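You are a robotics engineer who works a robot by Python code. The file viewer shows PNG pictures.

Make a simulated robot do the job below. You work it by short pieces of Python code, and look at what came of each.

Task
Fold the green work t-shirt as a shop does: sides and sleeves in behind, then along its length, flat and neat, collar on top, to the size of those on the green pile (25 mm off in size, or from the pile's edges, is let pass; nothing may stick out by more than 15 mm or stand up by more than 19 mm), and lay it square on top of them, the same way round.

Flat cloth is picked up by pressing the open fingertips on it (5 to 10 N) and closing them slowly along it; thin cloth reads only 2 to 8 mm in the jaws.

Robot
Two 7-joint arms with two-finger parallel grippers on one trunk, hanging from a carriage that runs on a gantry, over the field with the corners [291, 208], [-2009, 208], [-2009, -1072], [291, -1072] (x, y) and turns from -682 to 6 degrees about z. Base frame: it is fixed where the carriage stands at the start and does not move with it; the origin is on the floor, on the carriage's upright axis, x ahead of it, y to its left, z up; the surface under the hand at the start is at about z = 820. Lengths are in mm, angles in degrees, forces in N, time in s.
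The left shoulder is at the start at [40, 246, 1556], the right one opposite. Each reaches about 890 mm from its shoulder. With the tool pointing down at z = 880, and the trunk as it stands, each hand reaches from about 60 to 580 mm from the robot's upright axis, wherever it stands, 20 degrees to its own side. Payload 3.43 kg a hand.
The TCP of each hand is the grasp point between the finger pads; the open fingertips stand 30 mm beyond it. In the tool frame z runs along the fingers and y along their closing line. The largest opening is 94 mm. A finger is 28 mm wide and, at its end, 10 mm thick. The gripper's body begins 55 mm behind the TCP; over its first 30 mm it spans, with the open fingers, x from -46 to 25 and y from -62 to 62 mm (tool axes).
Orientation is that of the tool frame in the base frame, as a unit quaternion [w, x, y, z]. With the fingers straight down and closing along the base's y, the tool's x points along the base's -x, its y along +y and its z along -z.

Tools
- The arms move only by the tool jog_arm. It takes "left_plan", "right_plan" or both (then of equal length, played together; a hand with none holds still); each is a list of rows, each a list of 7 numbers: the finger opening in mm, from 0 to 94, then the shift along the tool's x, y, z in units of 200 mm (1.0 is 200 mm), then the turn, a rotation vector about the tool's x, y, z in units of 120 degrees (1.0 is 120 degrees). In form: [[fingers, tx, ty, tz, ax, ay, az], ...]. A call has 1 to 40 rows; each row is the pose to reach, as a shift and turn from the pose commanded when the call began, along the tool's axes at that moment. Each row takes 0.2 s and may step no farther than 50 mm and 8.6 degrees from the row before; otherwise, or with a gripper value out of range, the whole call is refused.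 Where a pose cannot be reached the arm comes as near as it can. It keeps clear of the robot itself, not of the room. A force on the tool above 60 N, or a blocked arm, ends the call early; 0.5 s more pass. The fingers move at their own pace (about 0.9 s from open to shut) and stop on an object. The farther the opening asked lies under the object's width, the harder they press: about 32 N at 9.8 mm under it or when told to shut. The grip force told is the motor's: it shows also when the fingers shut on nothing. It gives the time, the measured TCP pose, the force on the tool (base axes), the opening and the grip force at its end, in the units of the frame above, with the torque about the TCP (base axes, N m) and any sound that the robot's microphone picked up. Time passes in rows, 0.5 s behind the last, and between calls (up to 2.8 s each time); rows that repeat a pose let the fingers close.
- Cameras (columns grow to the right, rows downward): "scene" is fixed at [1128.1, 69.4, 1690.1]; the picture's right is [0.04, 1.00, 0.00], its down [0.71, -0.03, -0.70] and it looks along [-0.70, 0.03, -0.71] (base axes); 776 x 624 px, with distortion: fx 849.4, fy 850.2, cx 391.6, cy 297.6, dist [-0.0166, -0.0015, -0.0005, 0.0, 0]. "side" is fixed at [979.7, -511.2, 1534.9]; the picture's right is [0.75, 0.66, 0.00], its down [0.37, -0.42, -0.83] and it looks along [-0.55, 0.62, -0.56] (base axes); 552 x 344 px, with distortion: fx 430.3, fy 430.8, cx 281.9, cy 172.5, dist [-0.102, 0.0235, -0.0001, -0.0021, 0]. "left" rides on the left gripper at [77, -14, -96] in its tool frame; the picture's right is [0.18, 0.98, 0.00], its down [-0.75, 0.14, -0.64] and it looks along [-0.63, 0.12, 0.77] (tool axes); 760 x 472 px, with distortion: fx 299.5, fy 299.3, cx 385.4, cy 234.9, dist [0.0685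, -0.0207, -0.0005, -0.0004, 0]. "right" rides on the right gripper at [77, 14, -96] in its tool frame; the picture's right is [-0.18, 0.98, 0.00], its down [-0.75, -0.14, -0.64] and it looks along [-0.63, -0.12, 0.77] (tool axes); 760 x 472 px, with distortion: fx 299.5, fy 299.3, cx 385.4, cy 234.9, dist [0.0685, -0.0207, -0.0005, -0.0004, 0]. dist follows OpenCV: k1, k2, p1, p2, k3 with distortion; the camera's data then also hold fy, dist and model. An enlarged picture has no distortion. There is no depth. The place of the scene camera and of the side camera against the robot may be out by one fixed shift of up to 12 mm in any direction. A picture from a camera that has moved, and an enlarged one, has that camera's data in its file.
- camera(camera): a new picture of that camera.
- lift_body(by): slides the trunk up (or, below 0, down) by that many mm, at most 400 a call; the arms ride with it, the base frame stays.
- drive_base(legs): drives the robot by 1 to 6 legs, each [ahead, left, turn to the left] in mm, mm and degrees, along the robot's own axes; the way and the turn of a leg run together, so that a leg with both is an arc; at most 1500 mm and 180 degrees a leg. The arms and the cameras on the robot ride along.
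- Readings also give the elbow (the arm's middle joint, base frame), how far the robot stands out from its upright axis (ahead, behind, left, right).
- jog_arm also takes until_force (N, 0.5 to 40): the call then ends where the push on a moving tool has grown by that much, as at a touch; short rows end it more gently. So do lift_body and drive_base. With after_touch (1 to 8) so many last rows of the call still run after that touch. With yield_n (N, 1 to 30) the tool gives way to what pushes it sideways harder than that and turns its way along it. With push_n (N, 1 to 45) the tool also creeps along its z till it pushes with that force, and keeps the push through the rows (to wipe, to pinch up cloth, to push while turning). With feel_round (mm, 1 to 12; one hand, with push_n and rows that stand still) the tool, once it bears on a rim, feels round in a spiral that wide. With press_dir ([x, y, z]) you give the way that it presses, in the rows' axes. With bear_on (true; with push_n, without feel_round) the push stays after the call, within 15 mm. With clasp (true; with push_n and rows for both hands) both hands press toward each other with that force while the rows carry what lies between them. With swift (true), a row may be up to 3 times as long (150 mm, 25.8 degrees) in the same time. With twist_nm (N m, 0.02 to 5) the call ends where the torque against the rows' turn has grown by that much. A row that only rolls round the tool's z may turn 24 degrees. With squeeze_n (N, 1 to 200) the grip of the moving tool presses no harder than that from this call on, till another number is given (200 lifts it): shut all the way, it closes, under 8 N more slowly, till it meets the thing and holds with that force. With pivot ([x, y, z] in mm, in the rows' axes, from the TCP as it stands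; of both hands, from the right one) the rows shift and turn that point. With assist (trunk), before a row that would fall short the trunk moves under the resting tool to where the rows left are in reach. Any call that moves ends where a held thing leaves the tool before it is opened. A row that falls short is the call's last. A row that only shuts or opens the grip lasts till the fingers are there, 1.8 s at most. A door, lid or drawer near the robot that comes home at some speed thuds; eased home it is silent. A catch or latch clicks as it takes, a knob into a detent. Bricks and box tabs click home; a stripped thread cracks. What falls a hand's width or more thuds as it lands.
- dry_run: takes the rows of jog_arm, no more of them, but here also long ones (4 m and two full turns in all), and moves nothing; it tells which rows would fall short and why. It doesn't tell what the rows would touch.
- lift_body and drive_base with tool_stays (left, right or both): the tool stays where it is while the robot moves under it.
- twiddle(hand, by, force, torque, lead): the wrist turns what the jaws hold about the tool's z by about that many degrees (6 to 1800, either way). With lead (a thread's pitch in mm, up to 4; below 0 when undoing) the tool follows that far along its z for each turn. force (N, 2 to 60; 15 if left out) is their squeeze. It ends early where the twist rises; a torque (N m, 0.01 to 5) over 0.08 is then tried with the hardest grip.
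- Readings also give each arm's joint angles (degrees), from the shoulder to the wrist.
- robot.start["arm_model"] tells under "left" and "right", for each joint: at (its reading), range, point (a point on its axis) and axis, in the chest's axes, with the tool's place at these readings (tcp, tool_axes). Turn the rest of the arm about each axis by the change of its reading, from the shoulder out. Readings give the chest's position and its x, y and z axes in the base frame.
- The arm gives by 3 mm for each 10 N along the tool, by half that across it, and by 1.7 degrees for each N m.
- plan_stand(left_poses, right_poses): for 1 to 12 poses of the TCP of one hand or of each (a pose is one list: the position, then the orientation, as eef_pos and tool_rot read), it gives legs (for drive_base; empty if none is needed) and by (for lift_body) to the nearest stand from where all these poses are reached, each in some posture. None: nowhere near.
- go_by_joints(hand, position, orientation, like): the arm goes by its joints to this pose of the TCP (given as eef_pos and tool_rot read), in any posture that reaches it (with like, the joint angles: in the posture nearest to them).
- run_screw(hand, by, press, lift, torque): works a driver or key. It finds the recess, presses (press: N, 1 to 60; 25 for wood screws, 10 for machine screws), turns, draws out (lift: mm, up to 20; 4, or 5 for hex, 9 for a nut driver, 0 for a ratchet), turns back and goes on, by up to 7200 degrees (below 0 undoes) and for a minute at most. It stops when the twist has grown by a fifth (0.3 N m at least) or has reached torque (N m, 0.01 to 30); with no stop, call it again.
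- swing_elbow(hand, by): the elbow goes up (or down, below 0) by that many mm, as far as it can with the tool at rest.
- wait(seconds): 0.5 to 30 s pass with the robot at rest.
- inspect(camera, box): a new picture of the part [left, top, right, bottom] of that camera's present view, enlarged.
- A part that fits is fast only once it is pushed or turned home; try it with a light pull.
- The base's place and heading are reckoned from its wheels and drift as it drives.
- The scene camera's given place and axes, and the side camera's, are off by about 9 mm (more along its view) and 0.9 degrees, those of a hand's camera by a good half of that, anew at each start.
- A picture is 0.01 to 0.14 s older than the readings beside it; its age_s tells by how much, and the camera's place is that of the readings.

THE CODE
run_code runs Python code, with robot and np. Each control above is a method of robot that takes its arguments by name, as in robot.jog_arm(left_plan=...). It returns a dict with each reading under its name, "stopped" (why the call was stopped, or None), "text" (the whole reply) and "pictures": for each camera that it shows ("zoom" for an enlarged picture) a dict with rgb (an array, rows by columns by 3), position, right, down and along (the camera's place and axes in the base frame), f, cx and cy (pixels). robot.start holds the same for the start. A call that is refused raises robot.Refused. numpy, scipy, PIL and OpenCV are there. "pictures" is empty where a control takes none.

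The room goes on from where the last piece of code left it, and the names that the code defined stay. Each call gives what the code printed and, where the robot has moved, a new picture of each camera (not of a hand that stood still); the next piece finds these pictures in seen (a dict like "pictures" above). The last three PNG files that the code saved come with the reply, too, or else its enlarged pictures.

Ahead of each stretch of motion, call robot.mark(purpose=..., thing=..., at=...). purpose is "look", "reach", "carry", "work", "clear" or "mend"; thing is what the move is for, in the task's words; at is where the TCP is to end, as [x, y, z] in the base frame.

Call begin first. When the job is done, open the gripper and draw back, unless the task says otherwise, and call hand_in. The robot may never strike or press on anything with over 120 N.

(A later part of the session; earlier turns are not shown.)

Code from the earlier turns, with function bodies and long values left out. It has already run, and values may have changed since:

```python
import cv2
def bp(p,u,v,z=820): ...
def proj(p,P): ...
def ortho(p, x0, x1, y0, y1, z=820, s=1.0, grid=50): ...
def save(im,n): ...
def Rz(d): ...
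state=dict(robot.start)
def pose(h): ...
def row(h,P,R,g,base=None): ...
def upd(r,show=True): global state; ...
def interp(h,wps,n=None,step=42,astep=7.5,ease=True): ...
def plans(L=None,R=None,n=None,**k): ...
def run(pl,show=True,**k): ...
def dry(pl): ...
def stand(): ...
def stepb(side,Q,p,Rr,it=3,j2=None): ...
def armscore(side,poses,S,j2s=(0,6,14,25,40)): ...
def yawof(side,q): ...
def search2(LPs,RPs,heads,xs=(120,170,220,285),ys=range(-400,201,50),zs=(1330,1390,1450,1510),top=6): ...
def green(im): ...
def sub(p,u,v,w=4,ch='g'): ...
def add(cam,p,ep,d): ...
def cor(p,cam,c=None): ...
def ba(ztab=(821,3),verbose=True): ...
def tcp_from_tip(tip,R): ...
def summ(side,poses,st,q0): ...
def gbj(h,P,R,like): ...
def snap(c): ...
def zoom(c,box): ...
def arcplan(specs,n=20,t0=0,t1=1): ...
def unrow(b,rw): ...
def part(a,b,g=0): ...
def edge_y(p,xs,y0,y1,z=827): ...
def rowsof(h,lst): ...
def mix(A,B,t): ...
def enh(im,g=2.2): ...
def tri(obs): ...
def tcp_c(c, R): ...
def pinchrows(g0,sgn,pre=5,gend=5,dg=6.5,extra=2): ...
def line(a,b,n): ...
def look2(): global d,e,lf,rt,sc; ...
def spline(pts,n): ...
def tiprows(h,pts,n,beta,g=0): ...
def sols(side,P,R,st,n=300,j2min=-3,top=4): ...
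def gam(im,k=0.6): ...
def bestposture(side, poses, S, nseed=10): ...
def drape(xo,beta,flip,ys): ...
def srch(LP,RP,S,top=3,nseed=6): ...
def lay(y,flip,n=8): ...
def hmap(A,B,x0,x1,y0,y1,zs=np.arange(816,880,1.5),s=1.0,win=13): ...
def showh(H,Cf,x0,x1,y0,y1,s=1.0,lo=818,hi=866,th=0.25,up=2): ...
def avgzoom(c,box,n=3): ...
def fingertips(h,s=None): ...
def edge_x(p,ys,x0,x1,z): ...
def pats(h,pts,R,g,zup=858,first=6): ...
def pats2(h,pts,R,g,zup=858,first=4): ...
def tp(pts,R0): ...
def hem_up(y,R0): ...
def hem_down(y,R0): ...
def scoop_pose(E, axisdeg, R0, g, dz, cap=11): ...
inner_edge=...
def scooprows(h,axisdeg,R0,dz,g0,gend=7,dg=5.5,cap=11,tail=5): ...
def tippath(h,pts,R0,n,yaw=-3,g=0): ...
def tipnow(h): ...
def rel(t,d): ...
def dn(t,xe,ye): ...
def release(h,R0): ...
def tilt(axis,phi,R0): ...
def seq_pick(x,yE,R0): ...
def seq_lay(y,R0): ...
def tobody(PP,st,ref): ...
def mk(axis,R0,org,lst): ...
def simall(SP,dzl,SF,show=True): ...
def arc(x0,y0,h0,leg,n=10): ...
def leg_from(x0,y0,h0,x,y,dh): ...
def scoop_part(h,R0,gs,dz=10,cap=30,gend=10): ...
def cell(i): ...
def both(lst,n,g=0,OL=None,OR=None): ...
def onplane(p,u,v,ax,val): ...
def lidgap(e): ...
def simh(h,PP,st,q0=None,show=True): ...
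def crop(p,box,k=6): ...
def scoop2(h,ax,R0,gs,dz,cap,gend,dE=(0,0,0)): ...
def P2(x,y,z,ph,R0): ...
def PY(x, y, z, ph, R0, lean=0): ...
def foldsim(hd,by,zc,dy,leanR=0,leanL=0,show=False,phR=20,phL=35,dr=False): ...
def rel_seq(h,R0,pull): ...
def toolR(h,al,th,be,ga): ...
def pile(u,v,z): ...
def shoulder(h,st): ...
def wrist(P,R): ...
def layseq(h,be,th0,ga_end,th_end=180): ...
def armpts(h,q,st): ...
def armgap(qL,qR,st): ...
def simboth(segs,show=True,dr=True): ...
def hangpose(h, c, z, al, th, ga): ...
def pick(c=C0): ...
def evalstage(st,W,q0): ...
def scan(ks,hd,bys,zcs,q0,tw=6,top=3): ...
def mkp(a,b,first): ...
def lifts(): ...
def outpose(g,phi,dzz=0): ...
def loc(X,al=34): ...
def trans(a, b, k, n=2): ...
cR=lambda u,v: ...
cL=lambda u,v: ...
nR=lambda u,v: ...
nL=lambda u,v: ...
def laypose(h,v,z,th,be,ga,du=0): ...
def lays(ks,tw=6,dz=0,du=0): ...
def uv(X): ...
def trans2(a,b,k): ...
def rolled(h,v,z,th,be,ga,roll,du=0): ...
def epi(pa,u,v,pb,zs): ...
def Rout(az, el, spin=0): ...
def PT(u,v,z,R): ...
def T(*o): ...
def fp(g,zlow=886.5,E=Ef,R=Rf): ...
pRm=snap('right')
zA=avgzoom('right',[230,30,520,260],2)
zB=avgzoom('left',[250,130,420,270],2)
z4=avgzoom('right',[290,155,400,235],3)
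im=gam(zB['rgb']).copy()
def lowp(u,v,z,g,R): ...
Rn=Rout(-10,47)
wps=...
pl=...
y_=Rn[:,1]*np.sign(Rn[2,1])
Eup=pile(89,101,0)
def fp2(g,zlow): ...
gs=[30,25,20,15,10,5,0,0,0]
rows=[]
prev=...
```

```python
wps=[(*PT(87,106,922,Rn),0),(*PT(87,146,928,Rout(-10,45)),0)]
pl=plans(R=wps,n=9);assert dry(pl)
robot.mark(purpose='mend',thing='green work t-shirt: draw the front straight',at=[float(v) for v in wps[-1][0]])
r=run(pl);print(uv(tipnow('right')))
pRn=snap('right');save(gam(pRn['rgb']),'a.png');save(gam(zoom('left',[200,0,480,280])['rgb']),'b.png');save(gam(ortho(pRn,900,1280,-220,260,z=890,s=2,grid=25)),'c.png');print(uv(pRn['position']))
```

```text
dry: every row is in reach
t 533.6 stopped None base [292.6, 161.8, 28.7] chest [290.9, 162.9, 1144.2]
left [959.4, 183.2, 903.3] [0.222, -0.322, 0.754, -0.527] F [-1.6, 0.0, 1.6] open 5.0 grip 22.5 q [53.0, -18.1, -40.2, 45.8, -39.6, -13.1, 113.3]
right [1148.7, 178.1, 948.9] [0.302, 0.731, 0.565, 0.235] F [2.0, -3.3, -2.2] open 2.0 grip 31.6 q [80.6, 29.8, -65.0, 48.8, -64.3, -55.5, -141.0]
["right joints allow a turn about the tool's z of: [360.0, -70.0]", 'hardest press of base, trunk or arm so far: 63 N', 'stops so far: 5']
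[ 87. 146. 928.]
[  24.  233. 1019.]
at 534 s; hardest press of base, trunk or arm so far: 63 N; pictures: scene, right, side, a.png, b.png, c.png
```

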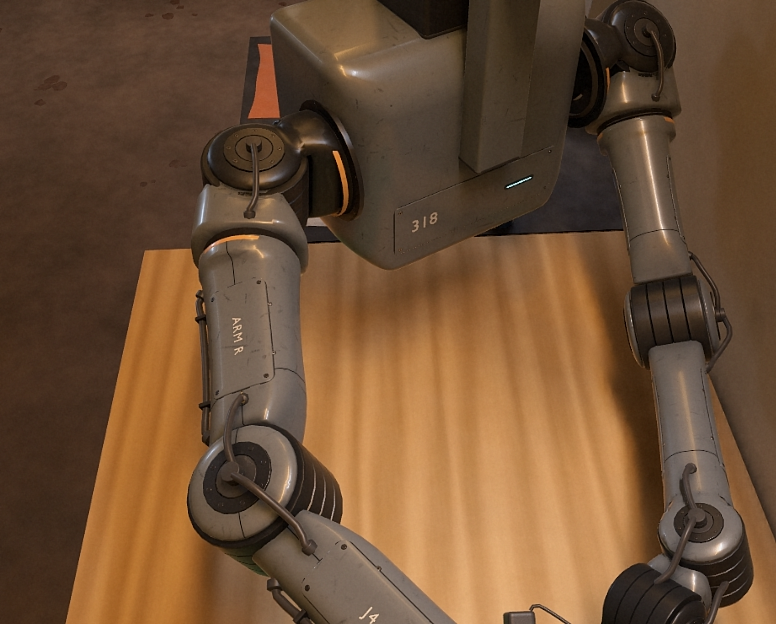

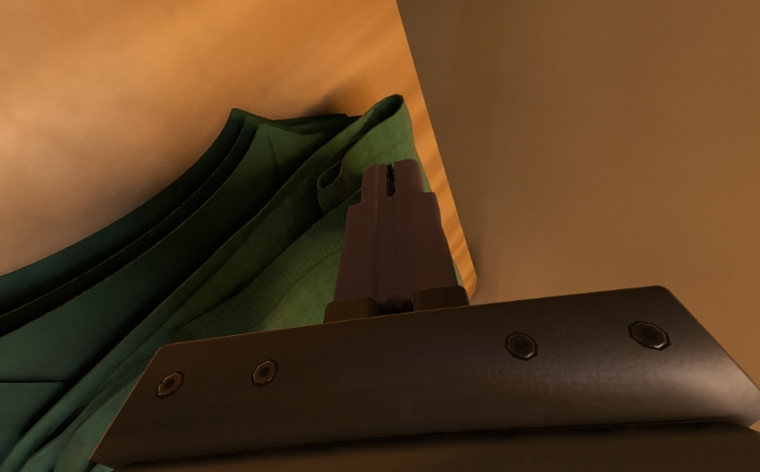

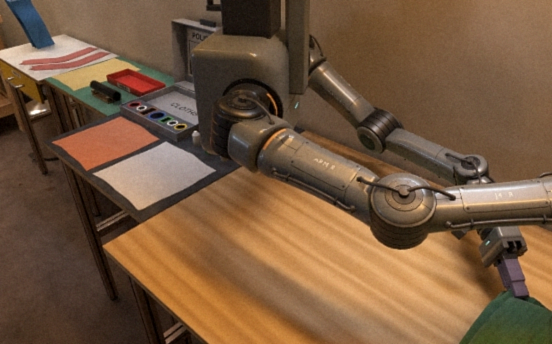

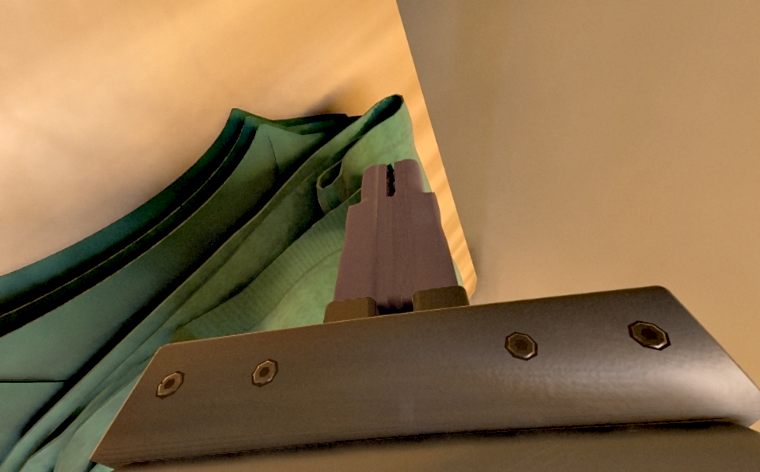

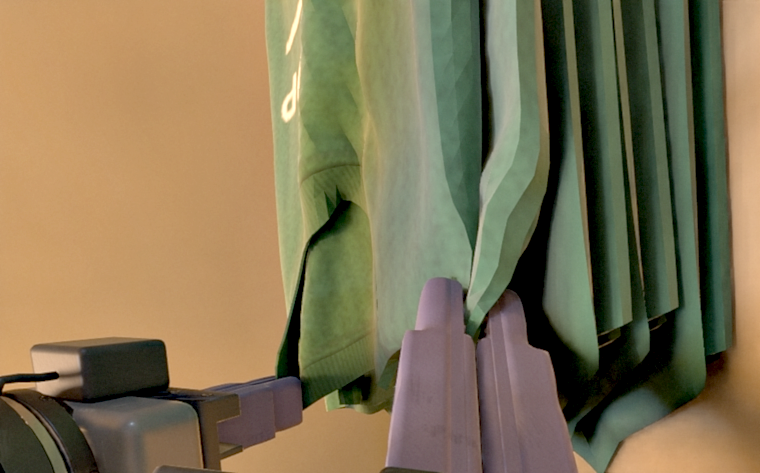

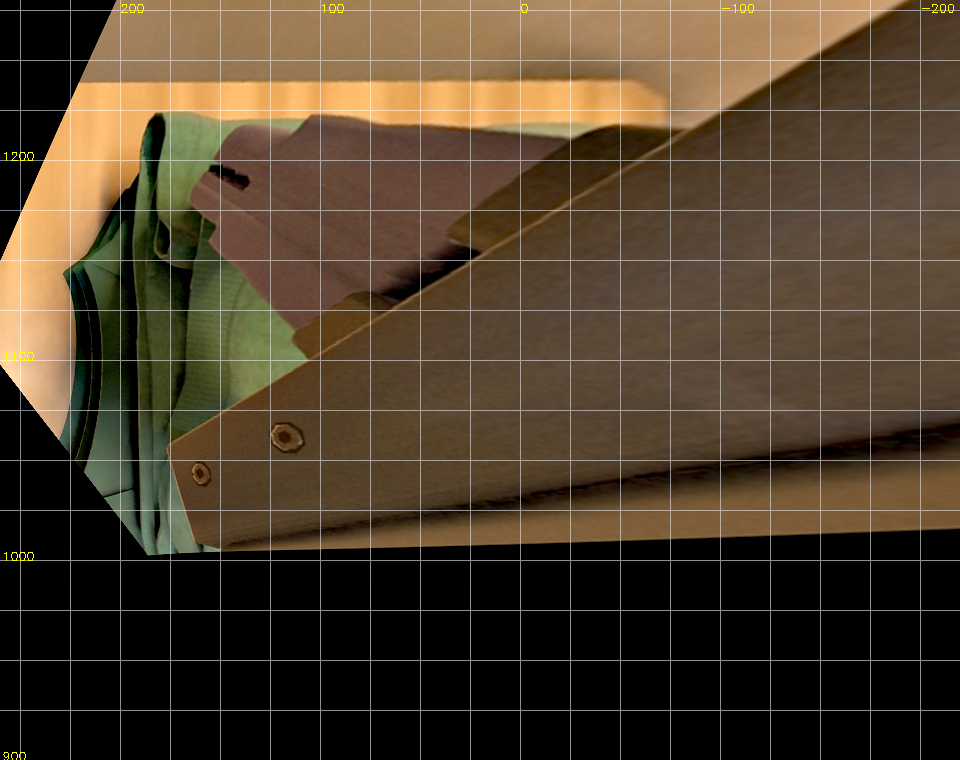

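```python
wps=[(*PT(93,157,924,Rout(-10,45)),0),(*PT(88,164,908,Rout(-10,44)),0),(*PT(83,167,898,Rout(-10,43)),0)]
pl=plans(R=wps,n=8);assert dry(pl)
robot.mark(purpose='mend',thing='green work t-shirt: lay the far neck point',at=[float(v) for v in wps[-1][0]])
r=run(pl);print(uv(tipnow('right')))
pRo=snap('right');save(gam(zoom('right',[250,60,550,300])['rgb']),'a.png');save(gam(zoom('left',[200,0,480,280])['rgb']),'b.png')
```

```text
dry: every row is in reach
t 535.7 stopped None base [292.6, 161.8, 28.7] chest [291.1, 163.0, 1144.2]
left [959.6, 183.4, 903.4] [0.222, -0.322, 0.754, -0.527] F [-2.9, -2.1, 1.0] open 5.0 grip 22.4 q [53.0, -18.1, -40.2, 45.8, -39.6, -13.1, 113.3]
right [1145.1, 198.7, 917.7] [0.313, 0.721, 0.567, 0.245] F [1.7, -2.5, -0.7] open 2.0 grip 32.2 q [78.3, 28.2, -68.7, 49.3, -58.3, -55.8, -141.6]
["right joints allow a turn about the tool's z of: [200.0, -80.0]", 'hardest press of base, trunk or arm so far: 63 N', 'stops so far: 5']
[ 83. 167. 897.]
at 536 s; hardest press of base, trunk or arm so far: 63 N; pictures: scene, right, side, a.png, b.png
```

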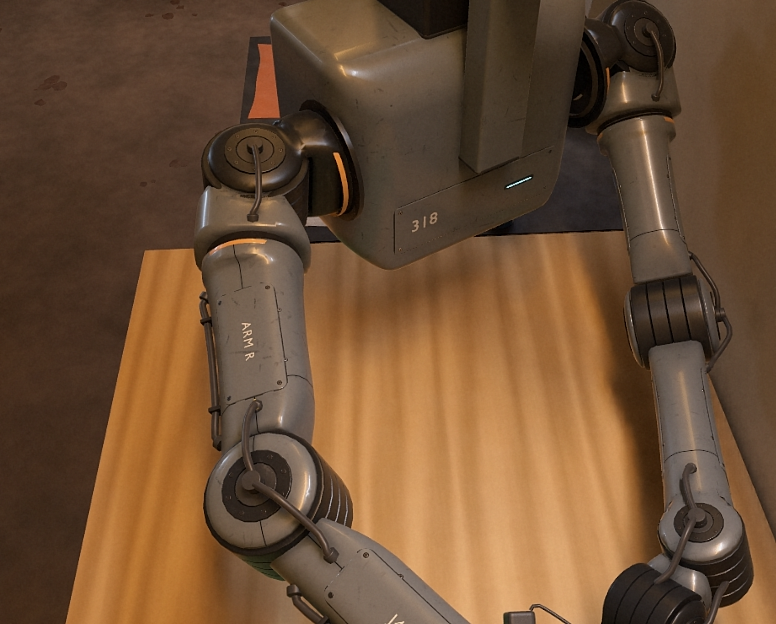

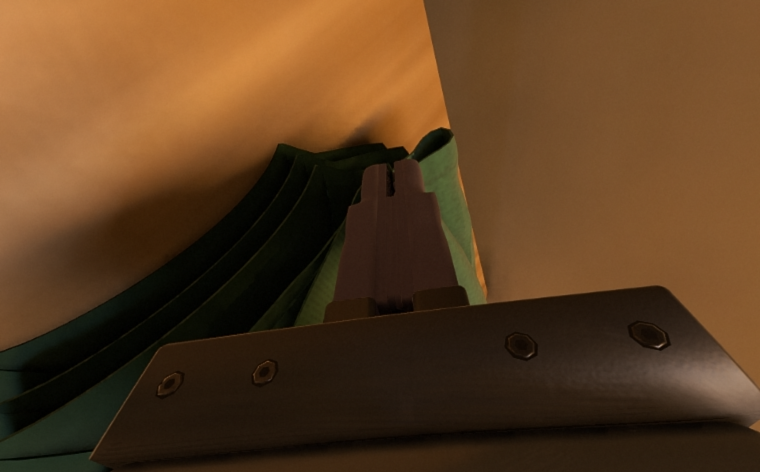

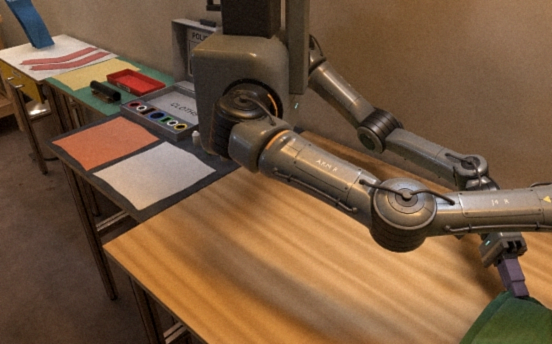

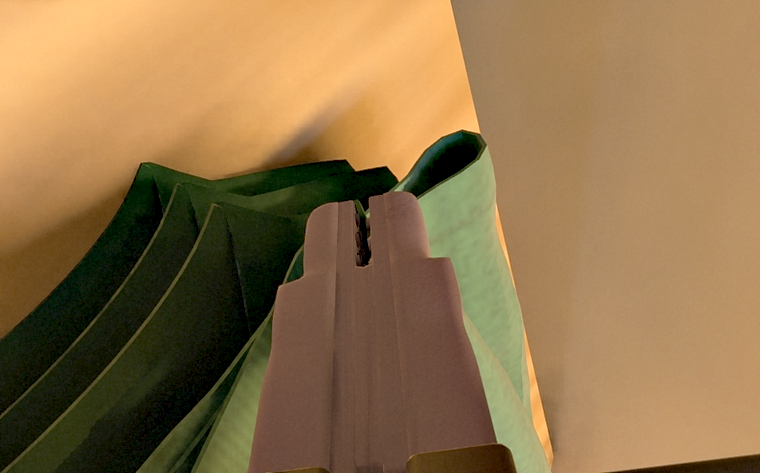

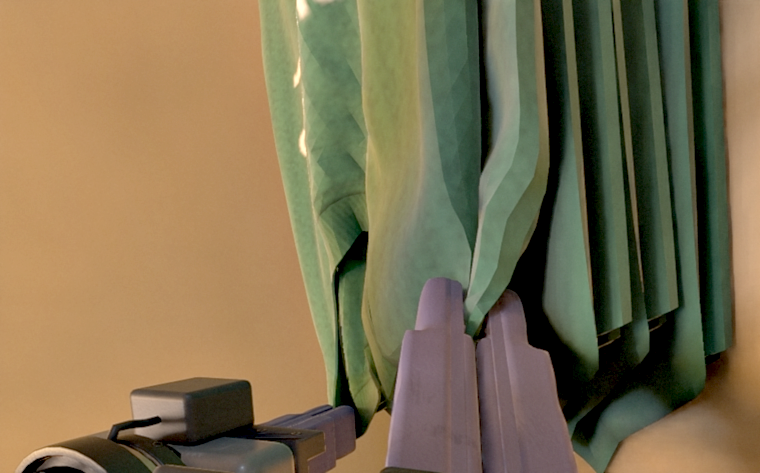

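```python
R=Rout(-10,43)
seq=[(*PT(83,167,897,R),14),(*PT(83,167,897,R),14),(*PT(82,173,897,R),14),(*PT(80,187,898,R),14),(*PT(78,200,903,R),14),(*PT(76,200,928,Rout(-10,45)),10),(*PT(72,178,962,Rout(-9,49)),5),(*PT(66,140,990,Rout(-7,54)),0),(*PT(58,100,1010,Rout(-5,59)),0),(*PT(52,70,1018,Rout(-4,62)),0),(*PT(50,58,1020,Rout(-4,63)),0)]
Q=simboth([(stand(),{'right':[w[:2] for w in seq[4::2]],'left':[pose('left')]*4})],dr=False)
pl=dict(right_plan=rowsof('right',seq));assert dry(pl)
robot.mark(purpose='clear',thing='green work t-shirt',at=[float(v) for v in seq[-1][0]])
r=run(pl);print(uv(tipnow('right')))
pRp=snap('right');save(gam(pRp['rgb']),'a.png');save(gam(snap('left')['rgb']),'b.png');save(gam(ortho(pRp,900,1280,-220,260,z=890,s=2,grid=25)),'c.png');print(uv(pRp['position']))
```

```text
0 [ 53 -18 -40  46 -39 -13 113] [  80   22  -69   43  -57  -57 -143] err [0 0] gap 41 elL [501 417 972] lid 606 ymax 417 elRz 1098
1 [ 53 -18 -40  46 -39 -13 113] [  85   24  -61   41  -71  -55 -142] err [0 0] gap 79 elL [501 417 972] lid 606 ymax 417 elRz 1133
2 [ 53 -18 -40  46 -39 -13 113] [ 101   33  -86   46  -83  -24 -133] err [0 0] gap 113 elL [501 417 972] lid 606 ymax 417 elRz 1205
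3 [ 53 -18 -40  46 -39 -13 113] [ 108   38  -99   51  -83  -11 -133] err [0 0] gap 141 elL [501 417 972] lid 606 ymax 417 elRz 1230
dry: every row is in reach
t 539.1 stopped None base [292.6, 161.8, 28.7] chest [290.8, 163.2, 1145.3]
left [959.4, 183.8, 903.2] [0.222, -0.322, 0.754, -0.527] F [-2.7, -1.4, 1.5] open 5.0 grip 22.2 q [52.9, -18.2, -40.2, 45.7, -39.5, -13.0, 113.2]
right [1111.4, 90.2, 1046.9] [0.179, 0.733, 0.638, 0.154] F [0.6, -1.5, -1.2] open 0.0 grip 24.5 q [107.6, 38.6, -96.9, 51.5, -83.6, -12.4, -132.8]
["right joints allow a turn about the tool's z of: [300.0, -40.0]", 'hardest press of base, trunk or arm so far: 63 N', 'stops so far: 5']
[  49.   59. 1020.]
[   8.  136. 1131.]
at 539 s; hardest press of base, trunk or arm so far: 63 N; pictures: scene, right, side, a.png, b.png, c.png
```

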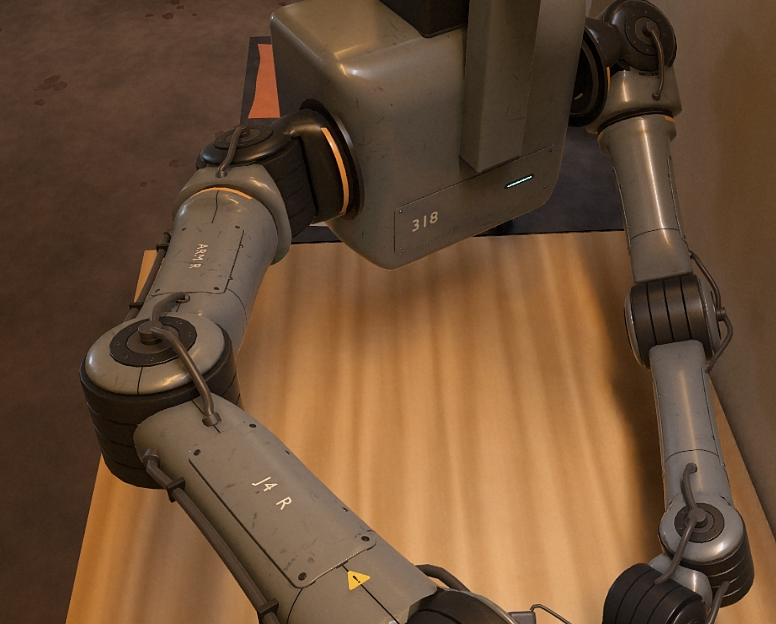

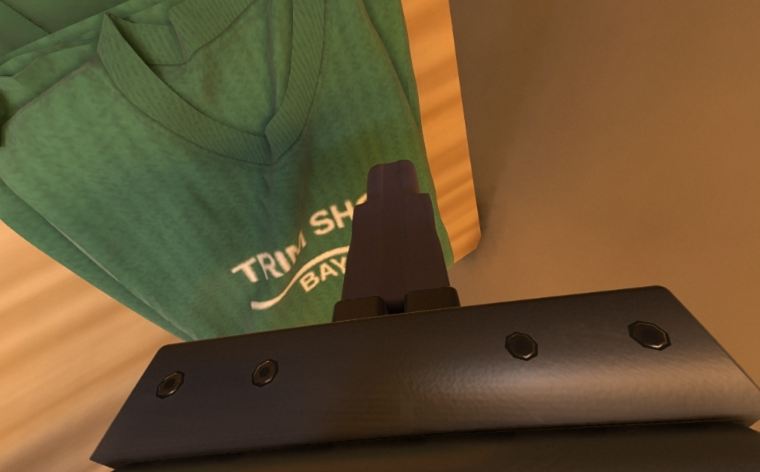

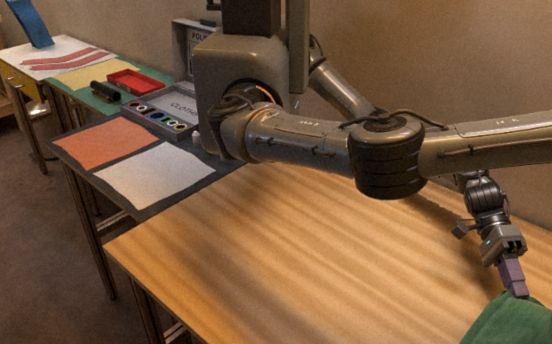

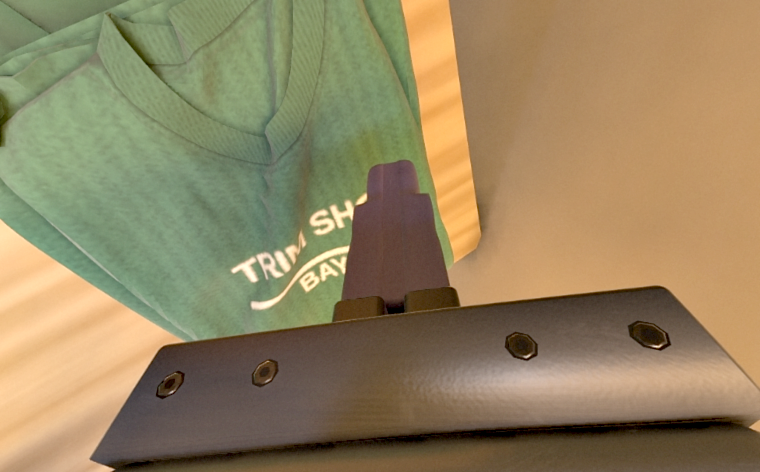

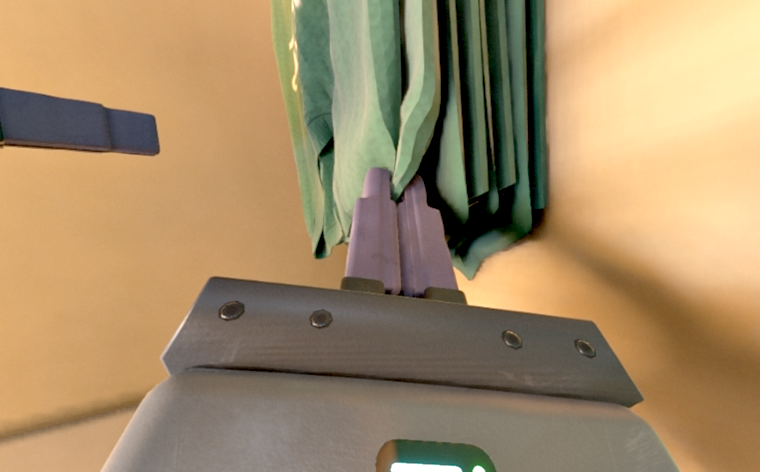

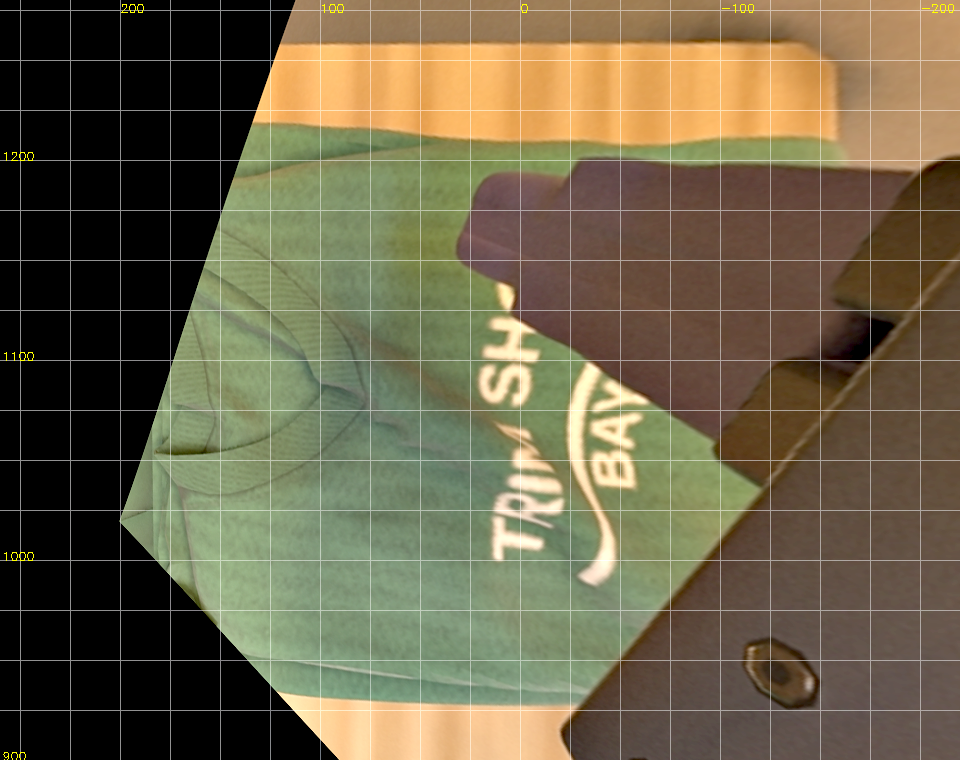

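```python
wps=[(*PT(95,132,982,Rout(-6,56)),0)]
Q=simboth([(stand(),{'right':[w[:2] for w in wps],'left':[pose('left')]})],dr=False)
pl=plans(R=wps,n=5);assert dry(pl)
robot.mark(purpose='reach',thing='green work t-shirt: far shoulder',at=[float(v) for v in wps[-1][0]])
r=run(pl);print(uv(tipnow('right')))
pRq=snap('right');zA=avgzoom('right',[230,30,470,220],2);save(gam(zA['rgb']),'a.png');save(gam(ortho(pRq,900,1280,-220,260,z=890,s=2,grid=25)),'c.png');print(uv(pRq['position']))
zB=avgzoom('left',[250,130,420,270],2);save(gam(zB['rgb']),'b.png')
```

```text
0 [ 53 -18 -40  46 -39 -13 113] [ 101   21 -102   28  -71  -12 -136] err [0 0] gap 117 elL [501 417 973] lid 606 ymax 417 elRz 1201
dry: every row is in reach
t 540.6 stopped None base [292.6, 161.8, 28.7] chest [290.9, 163.1, 1145.1]
left [959.4, 183.5, 903.3] [0.222, -0.322, 0.754, -0.527] F [-2.9, -0.8, 0.8] open 5.0 grip 23.0 q [52.9, -18.2, -40.2, 45.7, -39.5, -13.0, 113.2]
right [1160.2, 160.4, 1006.8] [0.223, 0.732, 0.615, 0.188] F [1.1, -2.7, -0.2] open 0.0 grip 25.0 q [101.9, 21.4, -105.6, 29.0, -70.5, -9.2, -134.5]
["right joints allow a turn about the tool's z of: [360.0, -60.0]", 'hardest press of base, trunk or arm so far: 63 N', 'stops so far: 5']
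[ 96. 132. 982.]
[  45.  210. 1087.]
at 541 s; hardest press of base, trunk or arm so far: 63 N; pictures: scene, right, side, a.png, c.png, b.png
```

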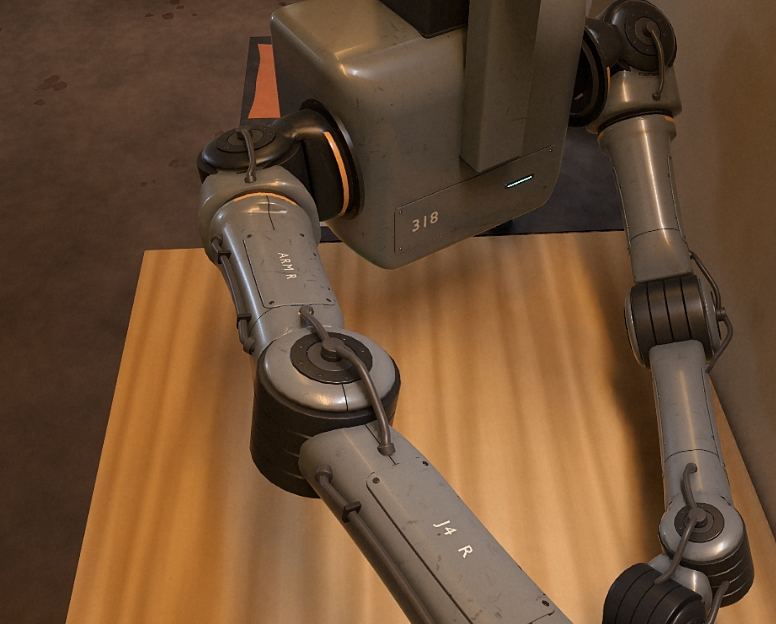

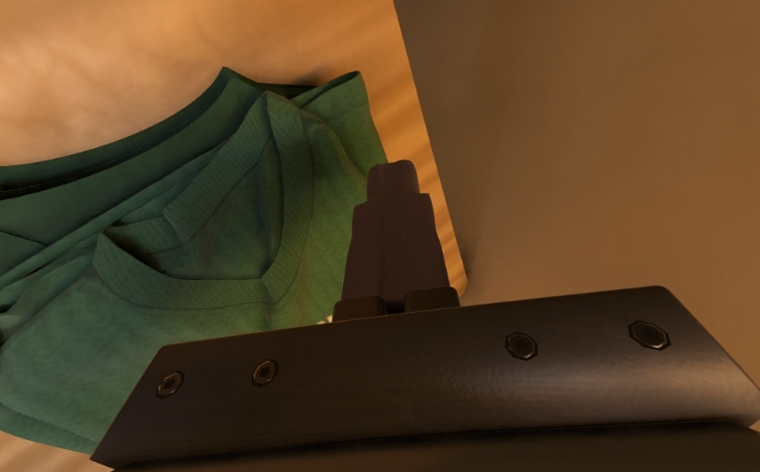

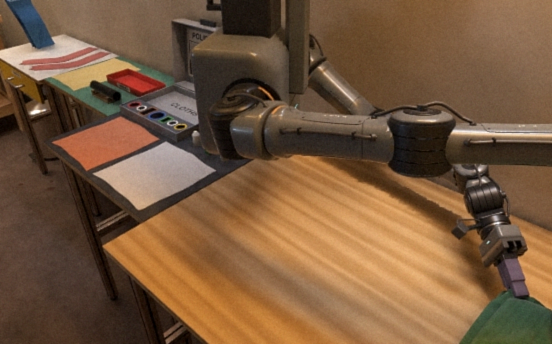

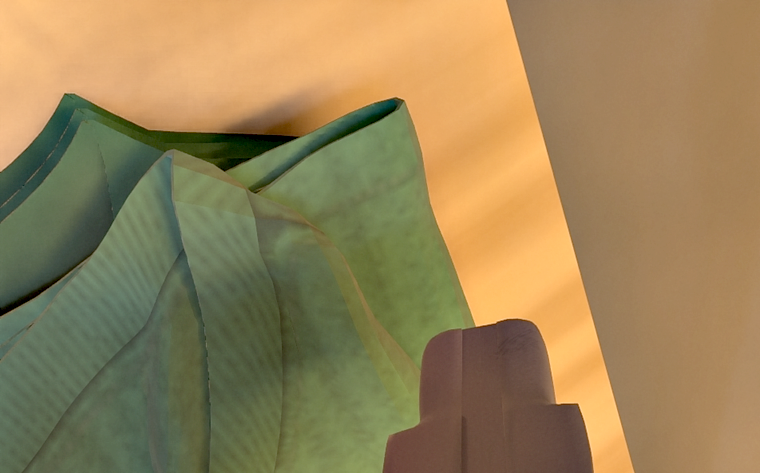

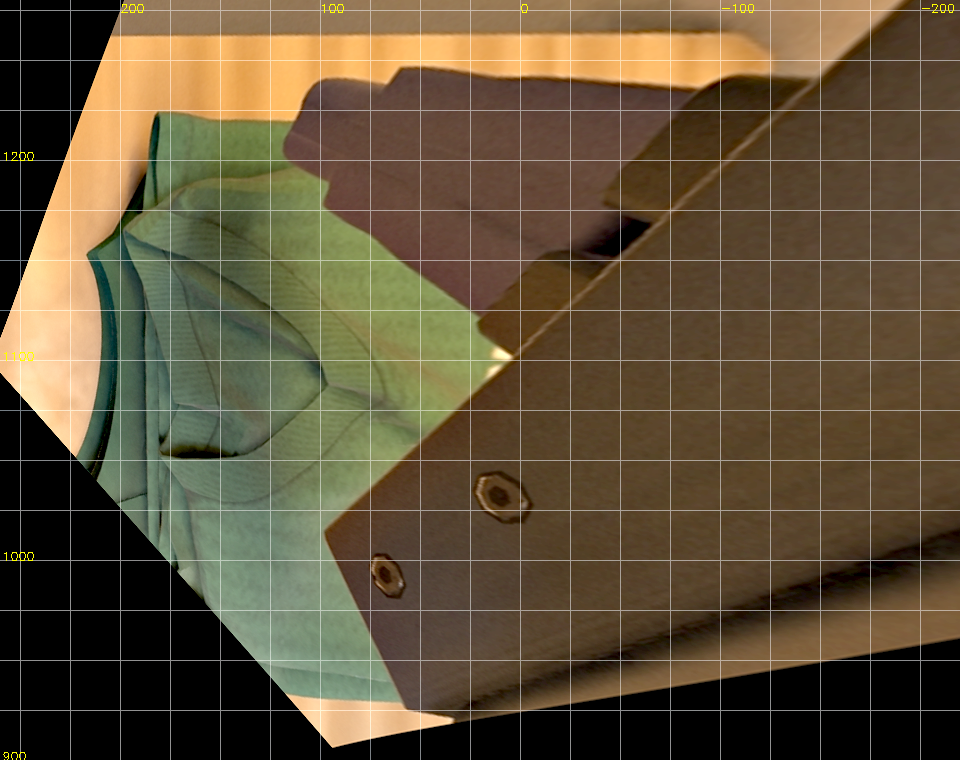

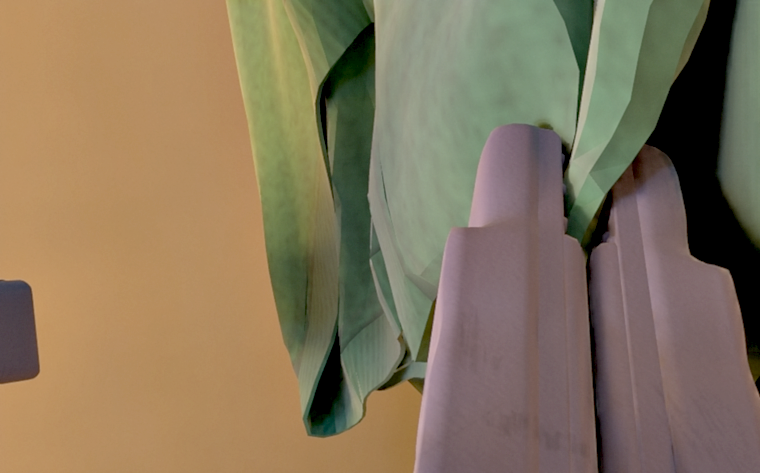

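```python
H,Cf=hmap(pRp,pRq,920,1240,-120,200,zs=np.arange(860,950,1.5),s=1.0,win=15);save(showh(H,Cf,920,1240,-120,200,s=1.0,lo=870,hi=940,up=3),'h.png')
pL=snap('left');print(uv(pL['position']))
for (u,v) in((272,0),(283,70),(296,140),(306,220)):print([uv(onplane(pL,u,v,0,x)).tolist() for x in(1140,1170,1195)])
```

```text
[-244.  140.  955.]
[[74.0, -81.0, 921.0], [105.0, -103.0, 918.0], [132.0, -121.0, 915.0]]
[[69.0, -15.0, 918.0], [100.0, -31.0, 915.0], [126.0, -43.0, 912.0]]
[[65.0, 52.0, 913.0], [95.0, 43.0, 909.0], [121.0, 36.0, 906.0]]
[[59.0, 131.0, 912.0], [89.0, 130.0, 907.0], [114.0, 129.0, 904.0]]
at 541 s; hardest press of base, trunk or arm so far: 63 N; pictures: h.png
```

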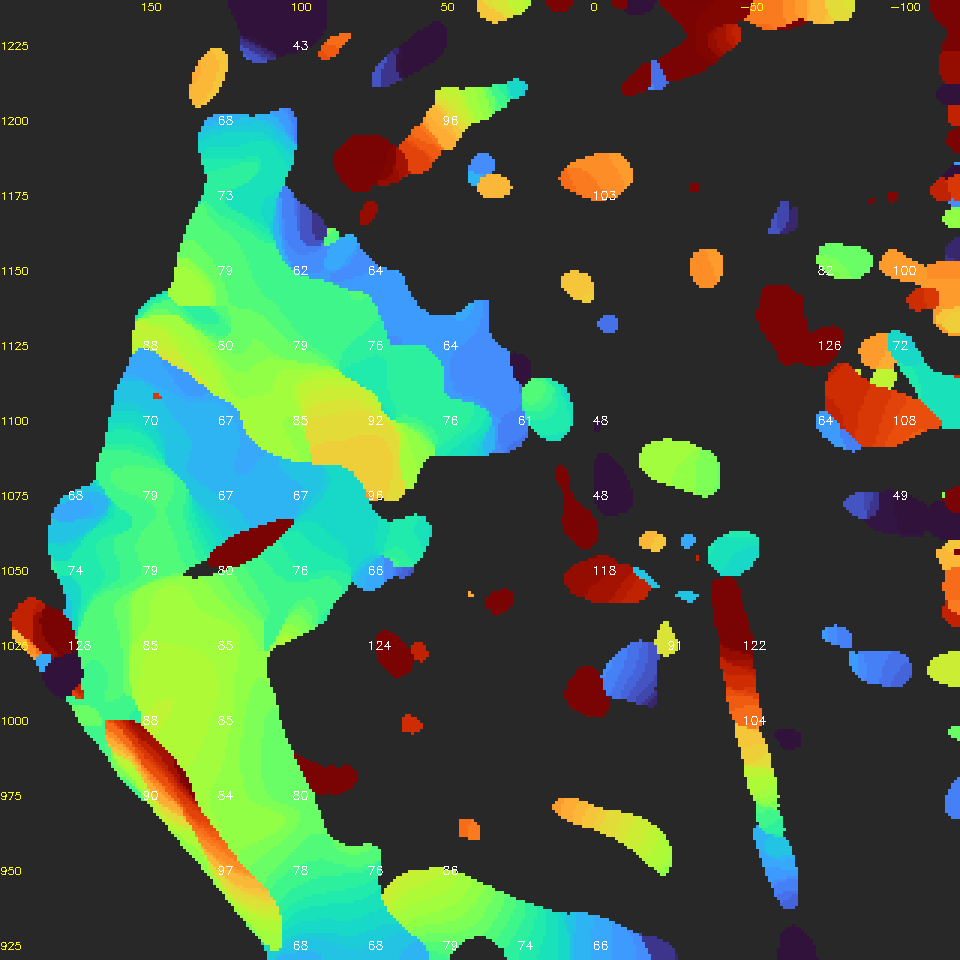

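```python
P,R=pose('left');d=R[:,2];hv=np.array([d[0],d[1],0]);hv/=np.linalg.norm(hv)
seqL=[(P,R,15),(P,R,15),(P-d*6,R,15),(P-hv*18+[0,0,2],R,15),(P-hv*34+[0,0,3],R,15),(P-hv*52+[-3,-3,6],R,15),(P-hv*62+[-20,-25,18],R,15),(P-hv*62+[-38,-55,30],R,15),(P-hv*62+[-45,-68,35],R,15)]
Rv=Rout(0,86)
wr=[PT(60,135,975,Rout(-4,66)),PT(0,134,955,Rout(0,80)),PT(-32,132,930,Rv),PT(-32,132,892,Rv),PT(-62,165,900,Rout(20,86))]
Q=simboth([(stand(),{'left':[s[:2] for s in seqL[4:]],'right':wr})])
```

```text
0 [ 48 -13 -39  58 -43 -17 116] [ 102   16 -106   19  -78    1 -140] err [0 0] gap 126 elL [480 441 945] lid 585 ymax 441 elRz 1206
1 [ 46 -10 -39  64 -44 -19 118] [ 105   17 -121   27  -83   23 -138] err [0 0] gap 110 elL [467 451 931] lid 572 ymax 451 elRz 1216
2 [ 42  -9 -39  73 -45 -24 121] [ 106   21 -122   37  -83   27 -133] err [0 0] gap 92 elL [454 450 916] lid 559 ymax 450 elRz 1218
3 [ 40 -10 -41  78 -44 -28 123] [ 103   23 -121   40  -79   24 -130] err [0 0] gap 71 elL [448 438 907] lid 553 ymax 438 elRz 1200
4 [ 39 -11 -42  80 -43 -30 124] [ 106   24 -120   51  -77   23 -141] err [0 0] gap 65 elL [446 432 905] lid 551 ymax 432 elRz 1217
dry: every row is in reach
at 541 s; hardest press of base, trunk or arm so far: 63 N; pictures: scene, side
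```

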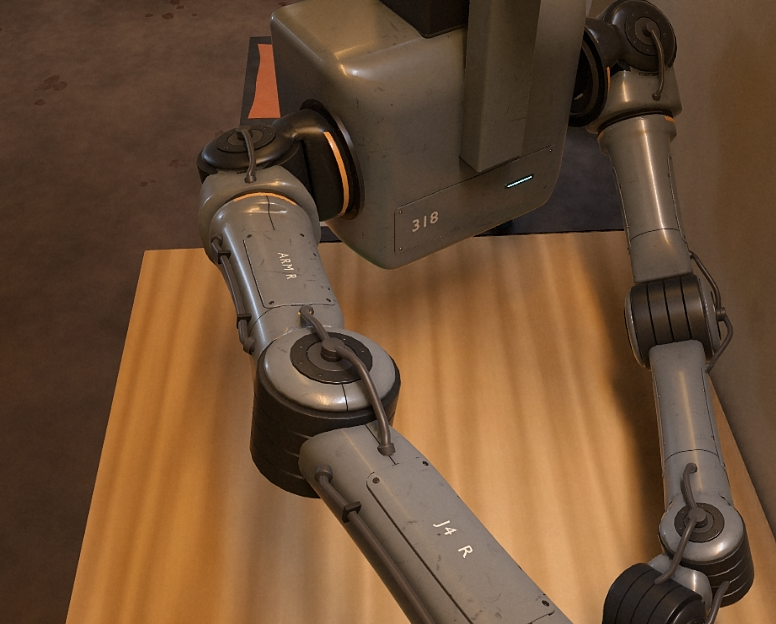

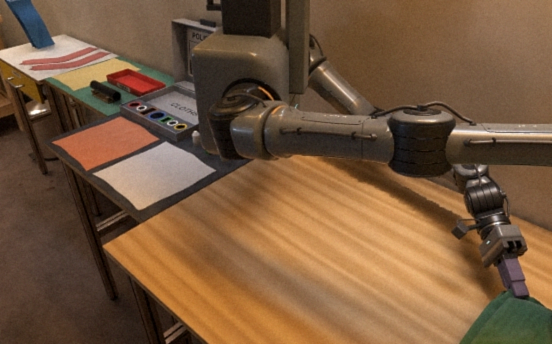

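```python
w_=np.array([-0.96,0.2,0])
def yawed(a): return Rz(a)@R
t0=tipnow('left')
seqL=[(P,R,15),(P,R,15)]+[(tcp_from_tip(t0+w_*s+[0,dy,dz],yawed(a)),yawed(a),15) for s,dy,dz,a in((6,1,0,0),(18,3,1,2),(33,4,2,5),(50,4,4,9),(68,0,14,13),(85,-12,32,16),(95,-22,45,18))]
Q=simboth([(stand(),{'left':[s[:2] for s in seqL[4:]],'right':wr})])
```

```text
0 [ 43 -13 -41  65 -36 -23 117] [ 102   16 -106   19  -78    1 -140] err [0 0] gap 131 elL [464 431 924] lid 569 ymax 431 elRz 1206
1 [ 39 -11 -43  74 -32 -29 118] [ 105   17 -121   27  -83   23 -138] err [0 0] gap 112 elL [444 432 903] lid 549 ymax 432 elRz 1216
2 [ 35  -9 -45  82 -27 -35 119] [ 106   21 -122   37  -83   27 -133] err [0 0] gap 96 elL [428 431 888] lid 533 ymax 431 elRz 1218
3 [ 33  -9 -47  88 -23 -42 120] [ 103   23 -121   40  -79   24 -130] err [0 0] gap 68 elL [420 427 881] lid 525 ymax 427 elRz 1200
4 [ 33  -9 -49  91 -19 -46 119] [ 106   24 -120   51  -77   23 -141] err [0 0] gap 55 elL [418 423 879] lid 523 ymax 423 elRz 1217
dry: every row is in reach
at 541 s; hardest press of base, trunk or arm so far: 63 N; pictures: scene, side
```

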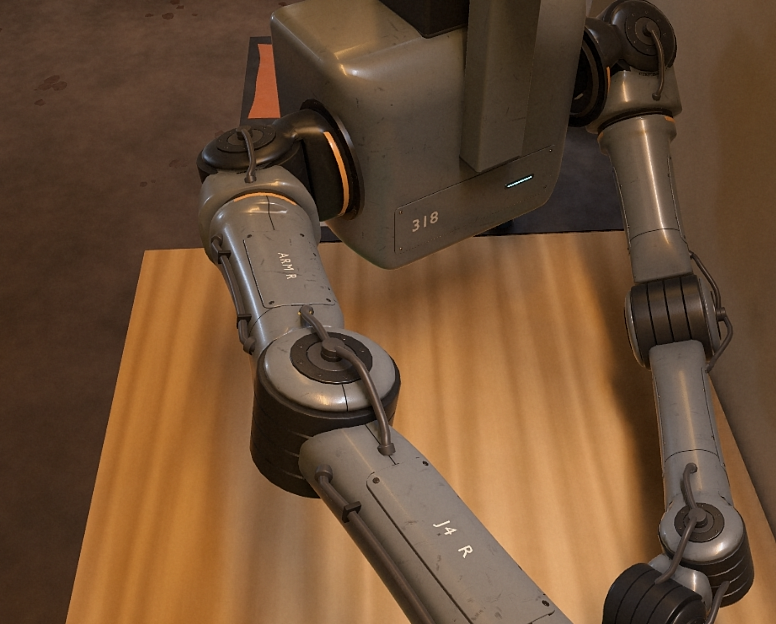

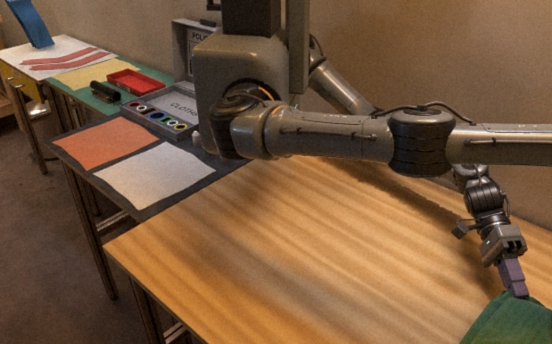

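```python
s0=stand();S_=(s0[0],s0[1],s0[2],1200)
Q=simboth([(S_,{'left':[pose('left')]+[s[:2] for s in seqL[4:]],'right':[pose('right')]+wr})])
```

```text
0 [ 52 -19 -42  37 -36  -6 108] [  97   23 -105   33  -66  -11 -132] err [0 0] gap 118 elL [ 500  407 1026] lid 605 ymax 407 elRz 1233
1 [ 41 -13 -43  59 -32 -18 112] [  98   21 -104   28  -74   -3 -136] err [0 0] gap 131 elL [456 424 968] lid 561 ymax 424 elRz 1236
2 [ 36 -11 -44  68 -28 -23 112] [  98   21 -105   27  -83    7 -140] err [0 0] gap 112 elL [432 425 946] lid 537 ymax 425 elRz 1235
3 [ 32  -9 -46  77 -23 -30 113] [  98   23 -110   35  -83   15 -135] err [0 0] gap 96 elL [413 424 930] lid 518 ymax 424 elRz 1233
4 [ 29  -9 -48  84 -18 -36 113] [  94   23 -110   36  -79   14 -134] err [0 0] gap 68 elL [401 419 920] lid 506 ymax 419 elRz 1213
5 [ 28  -9 -50  87 -14 -39 112] [  97   25 -109   48  -78   13 -144] err [0 0] gap 55 elL [396 414 917] lid 501 ymax 414 elRz 1226
dry: every row is in reach
at 541 s; hardest press of base, trunk or arm so far: 63 N; pictures: scene, side
```

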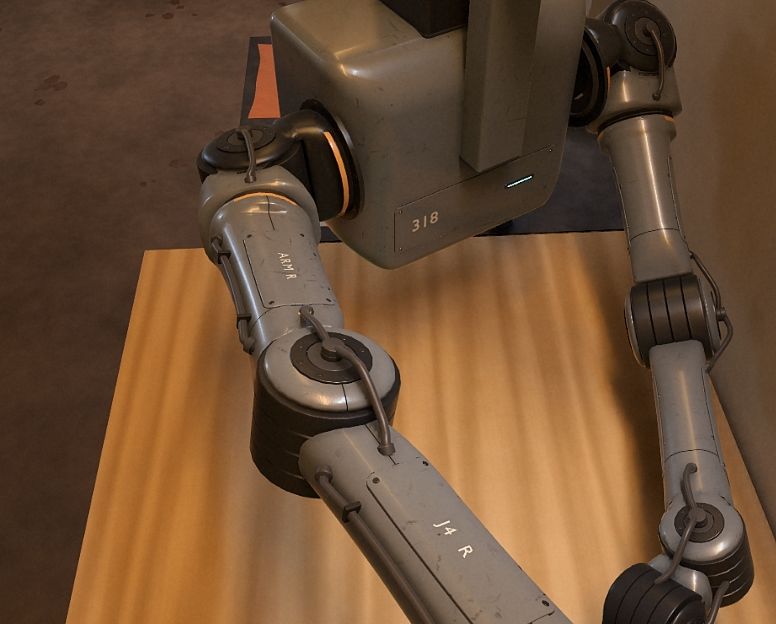

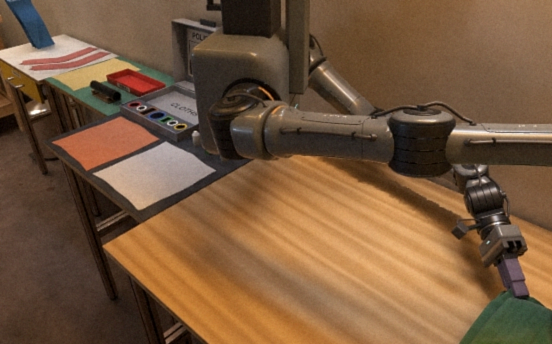

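```python
robot.mark(purpose='clear',thing='green work t-shirt',at=[float(v) for v in seqL[-1][0]])
r=upd(robot.lift_body(by=55,tool_stays='both'),False);assert not r['stopped'];print(stand(),uv(tipnow('left')))
Lr=rowsof('left',seqL)
Rr=interp('right',[(*PT(40,135,972,Rout(-3,70)),15),(*PT(-28,128,950,Rv),32)],len(Lr))
pl=dict(left_plan=Lr,right_plan=Rr);assert dry(pl)
r=run(pl);print(uv(tipnow('right')),state['left_elbow'])
pRr=snap('right');pLr=snap('left');save(gam(pRr['rgb']),'a.png');save(gam(pLr['rgb']),'b.png');save(gam(ortho(pRr,900,1280,-60,260,z=895,s=2.5,grid=25)),'c.png');print(uv(pRr['position']),uv(pLr['position']))
```

```text
(290.9, 163.1, 28.7, 1199.9) [-101.  124.  892.]
dry: every row is in reach
t 544.3 stopped None base [292.6, 161.8, 28.7] chest [291.0, 163.1, 1201.1]
left [862.4, 173.3, 949.0] [0.3, -0.437, 0.696, -0.485] F [-1.7, 0.0, -0.2] open 15.1 grip 0.0 q [27.5, -9.3, -49.6, 87.2, -14.5, -39.8, 111.7]
right [1051.0, 162.9, 981.2] [0.025, 0.732, 0.68, 0.023] F [-1.2, -0.8, -0.3] open 31.9 grip 0.1 q [101.1, 22.3, -116.9, 35.4, -82.4, 21.6, -134.2]
["left joints allow a turn about the tool's z of: [360.0, -10.0]", "right joints allow a turn about the tool's z of: [300.0, -60.0]", 'hardest press of base, trunk or arm so far: 63 N', 'stops so far: 5']
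[-28. 128. 951.] [395.0, 411.0, 917.0]
[ -26.  201. 1072.] [-334.   86. 1001.]
at 544 s; hardest press of base, trunk or arm so far: 63 N; pictures: scene, right, left, side, a.png, b.png, c.png
```

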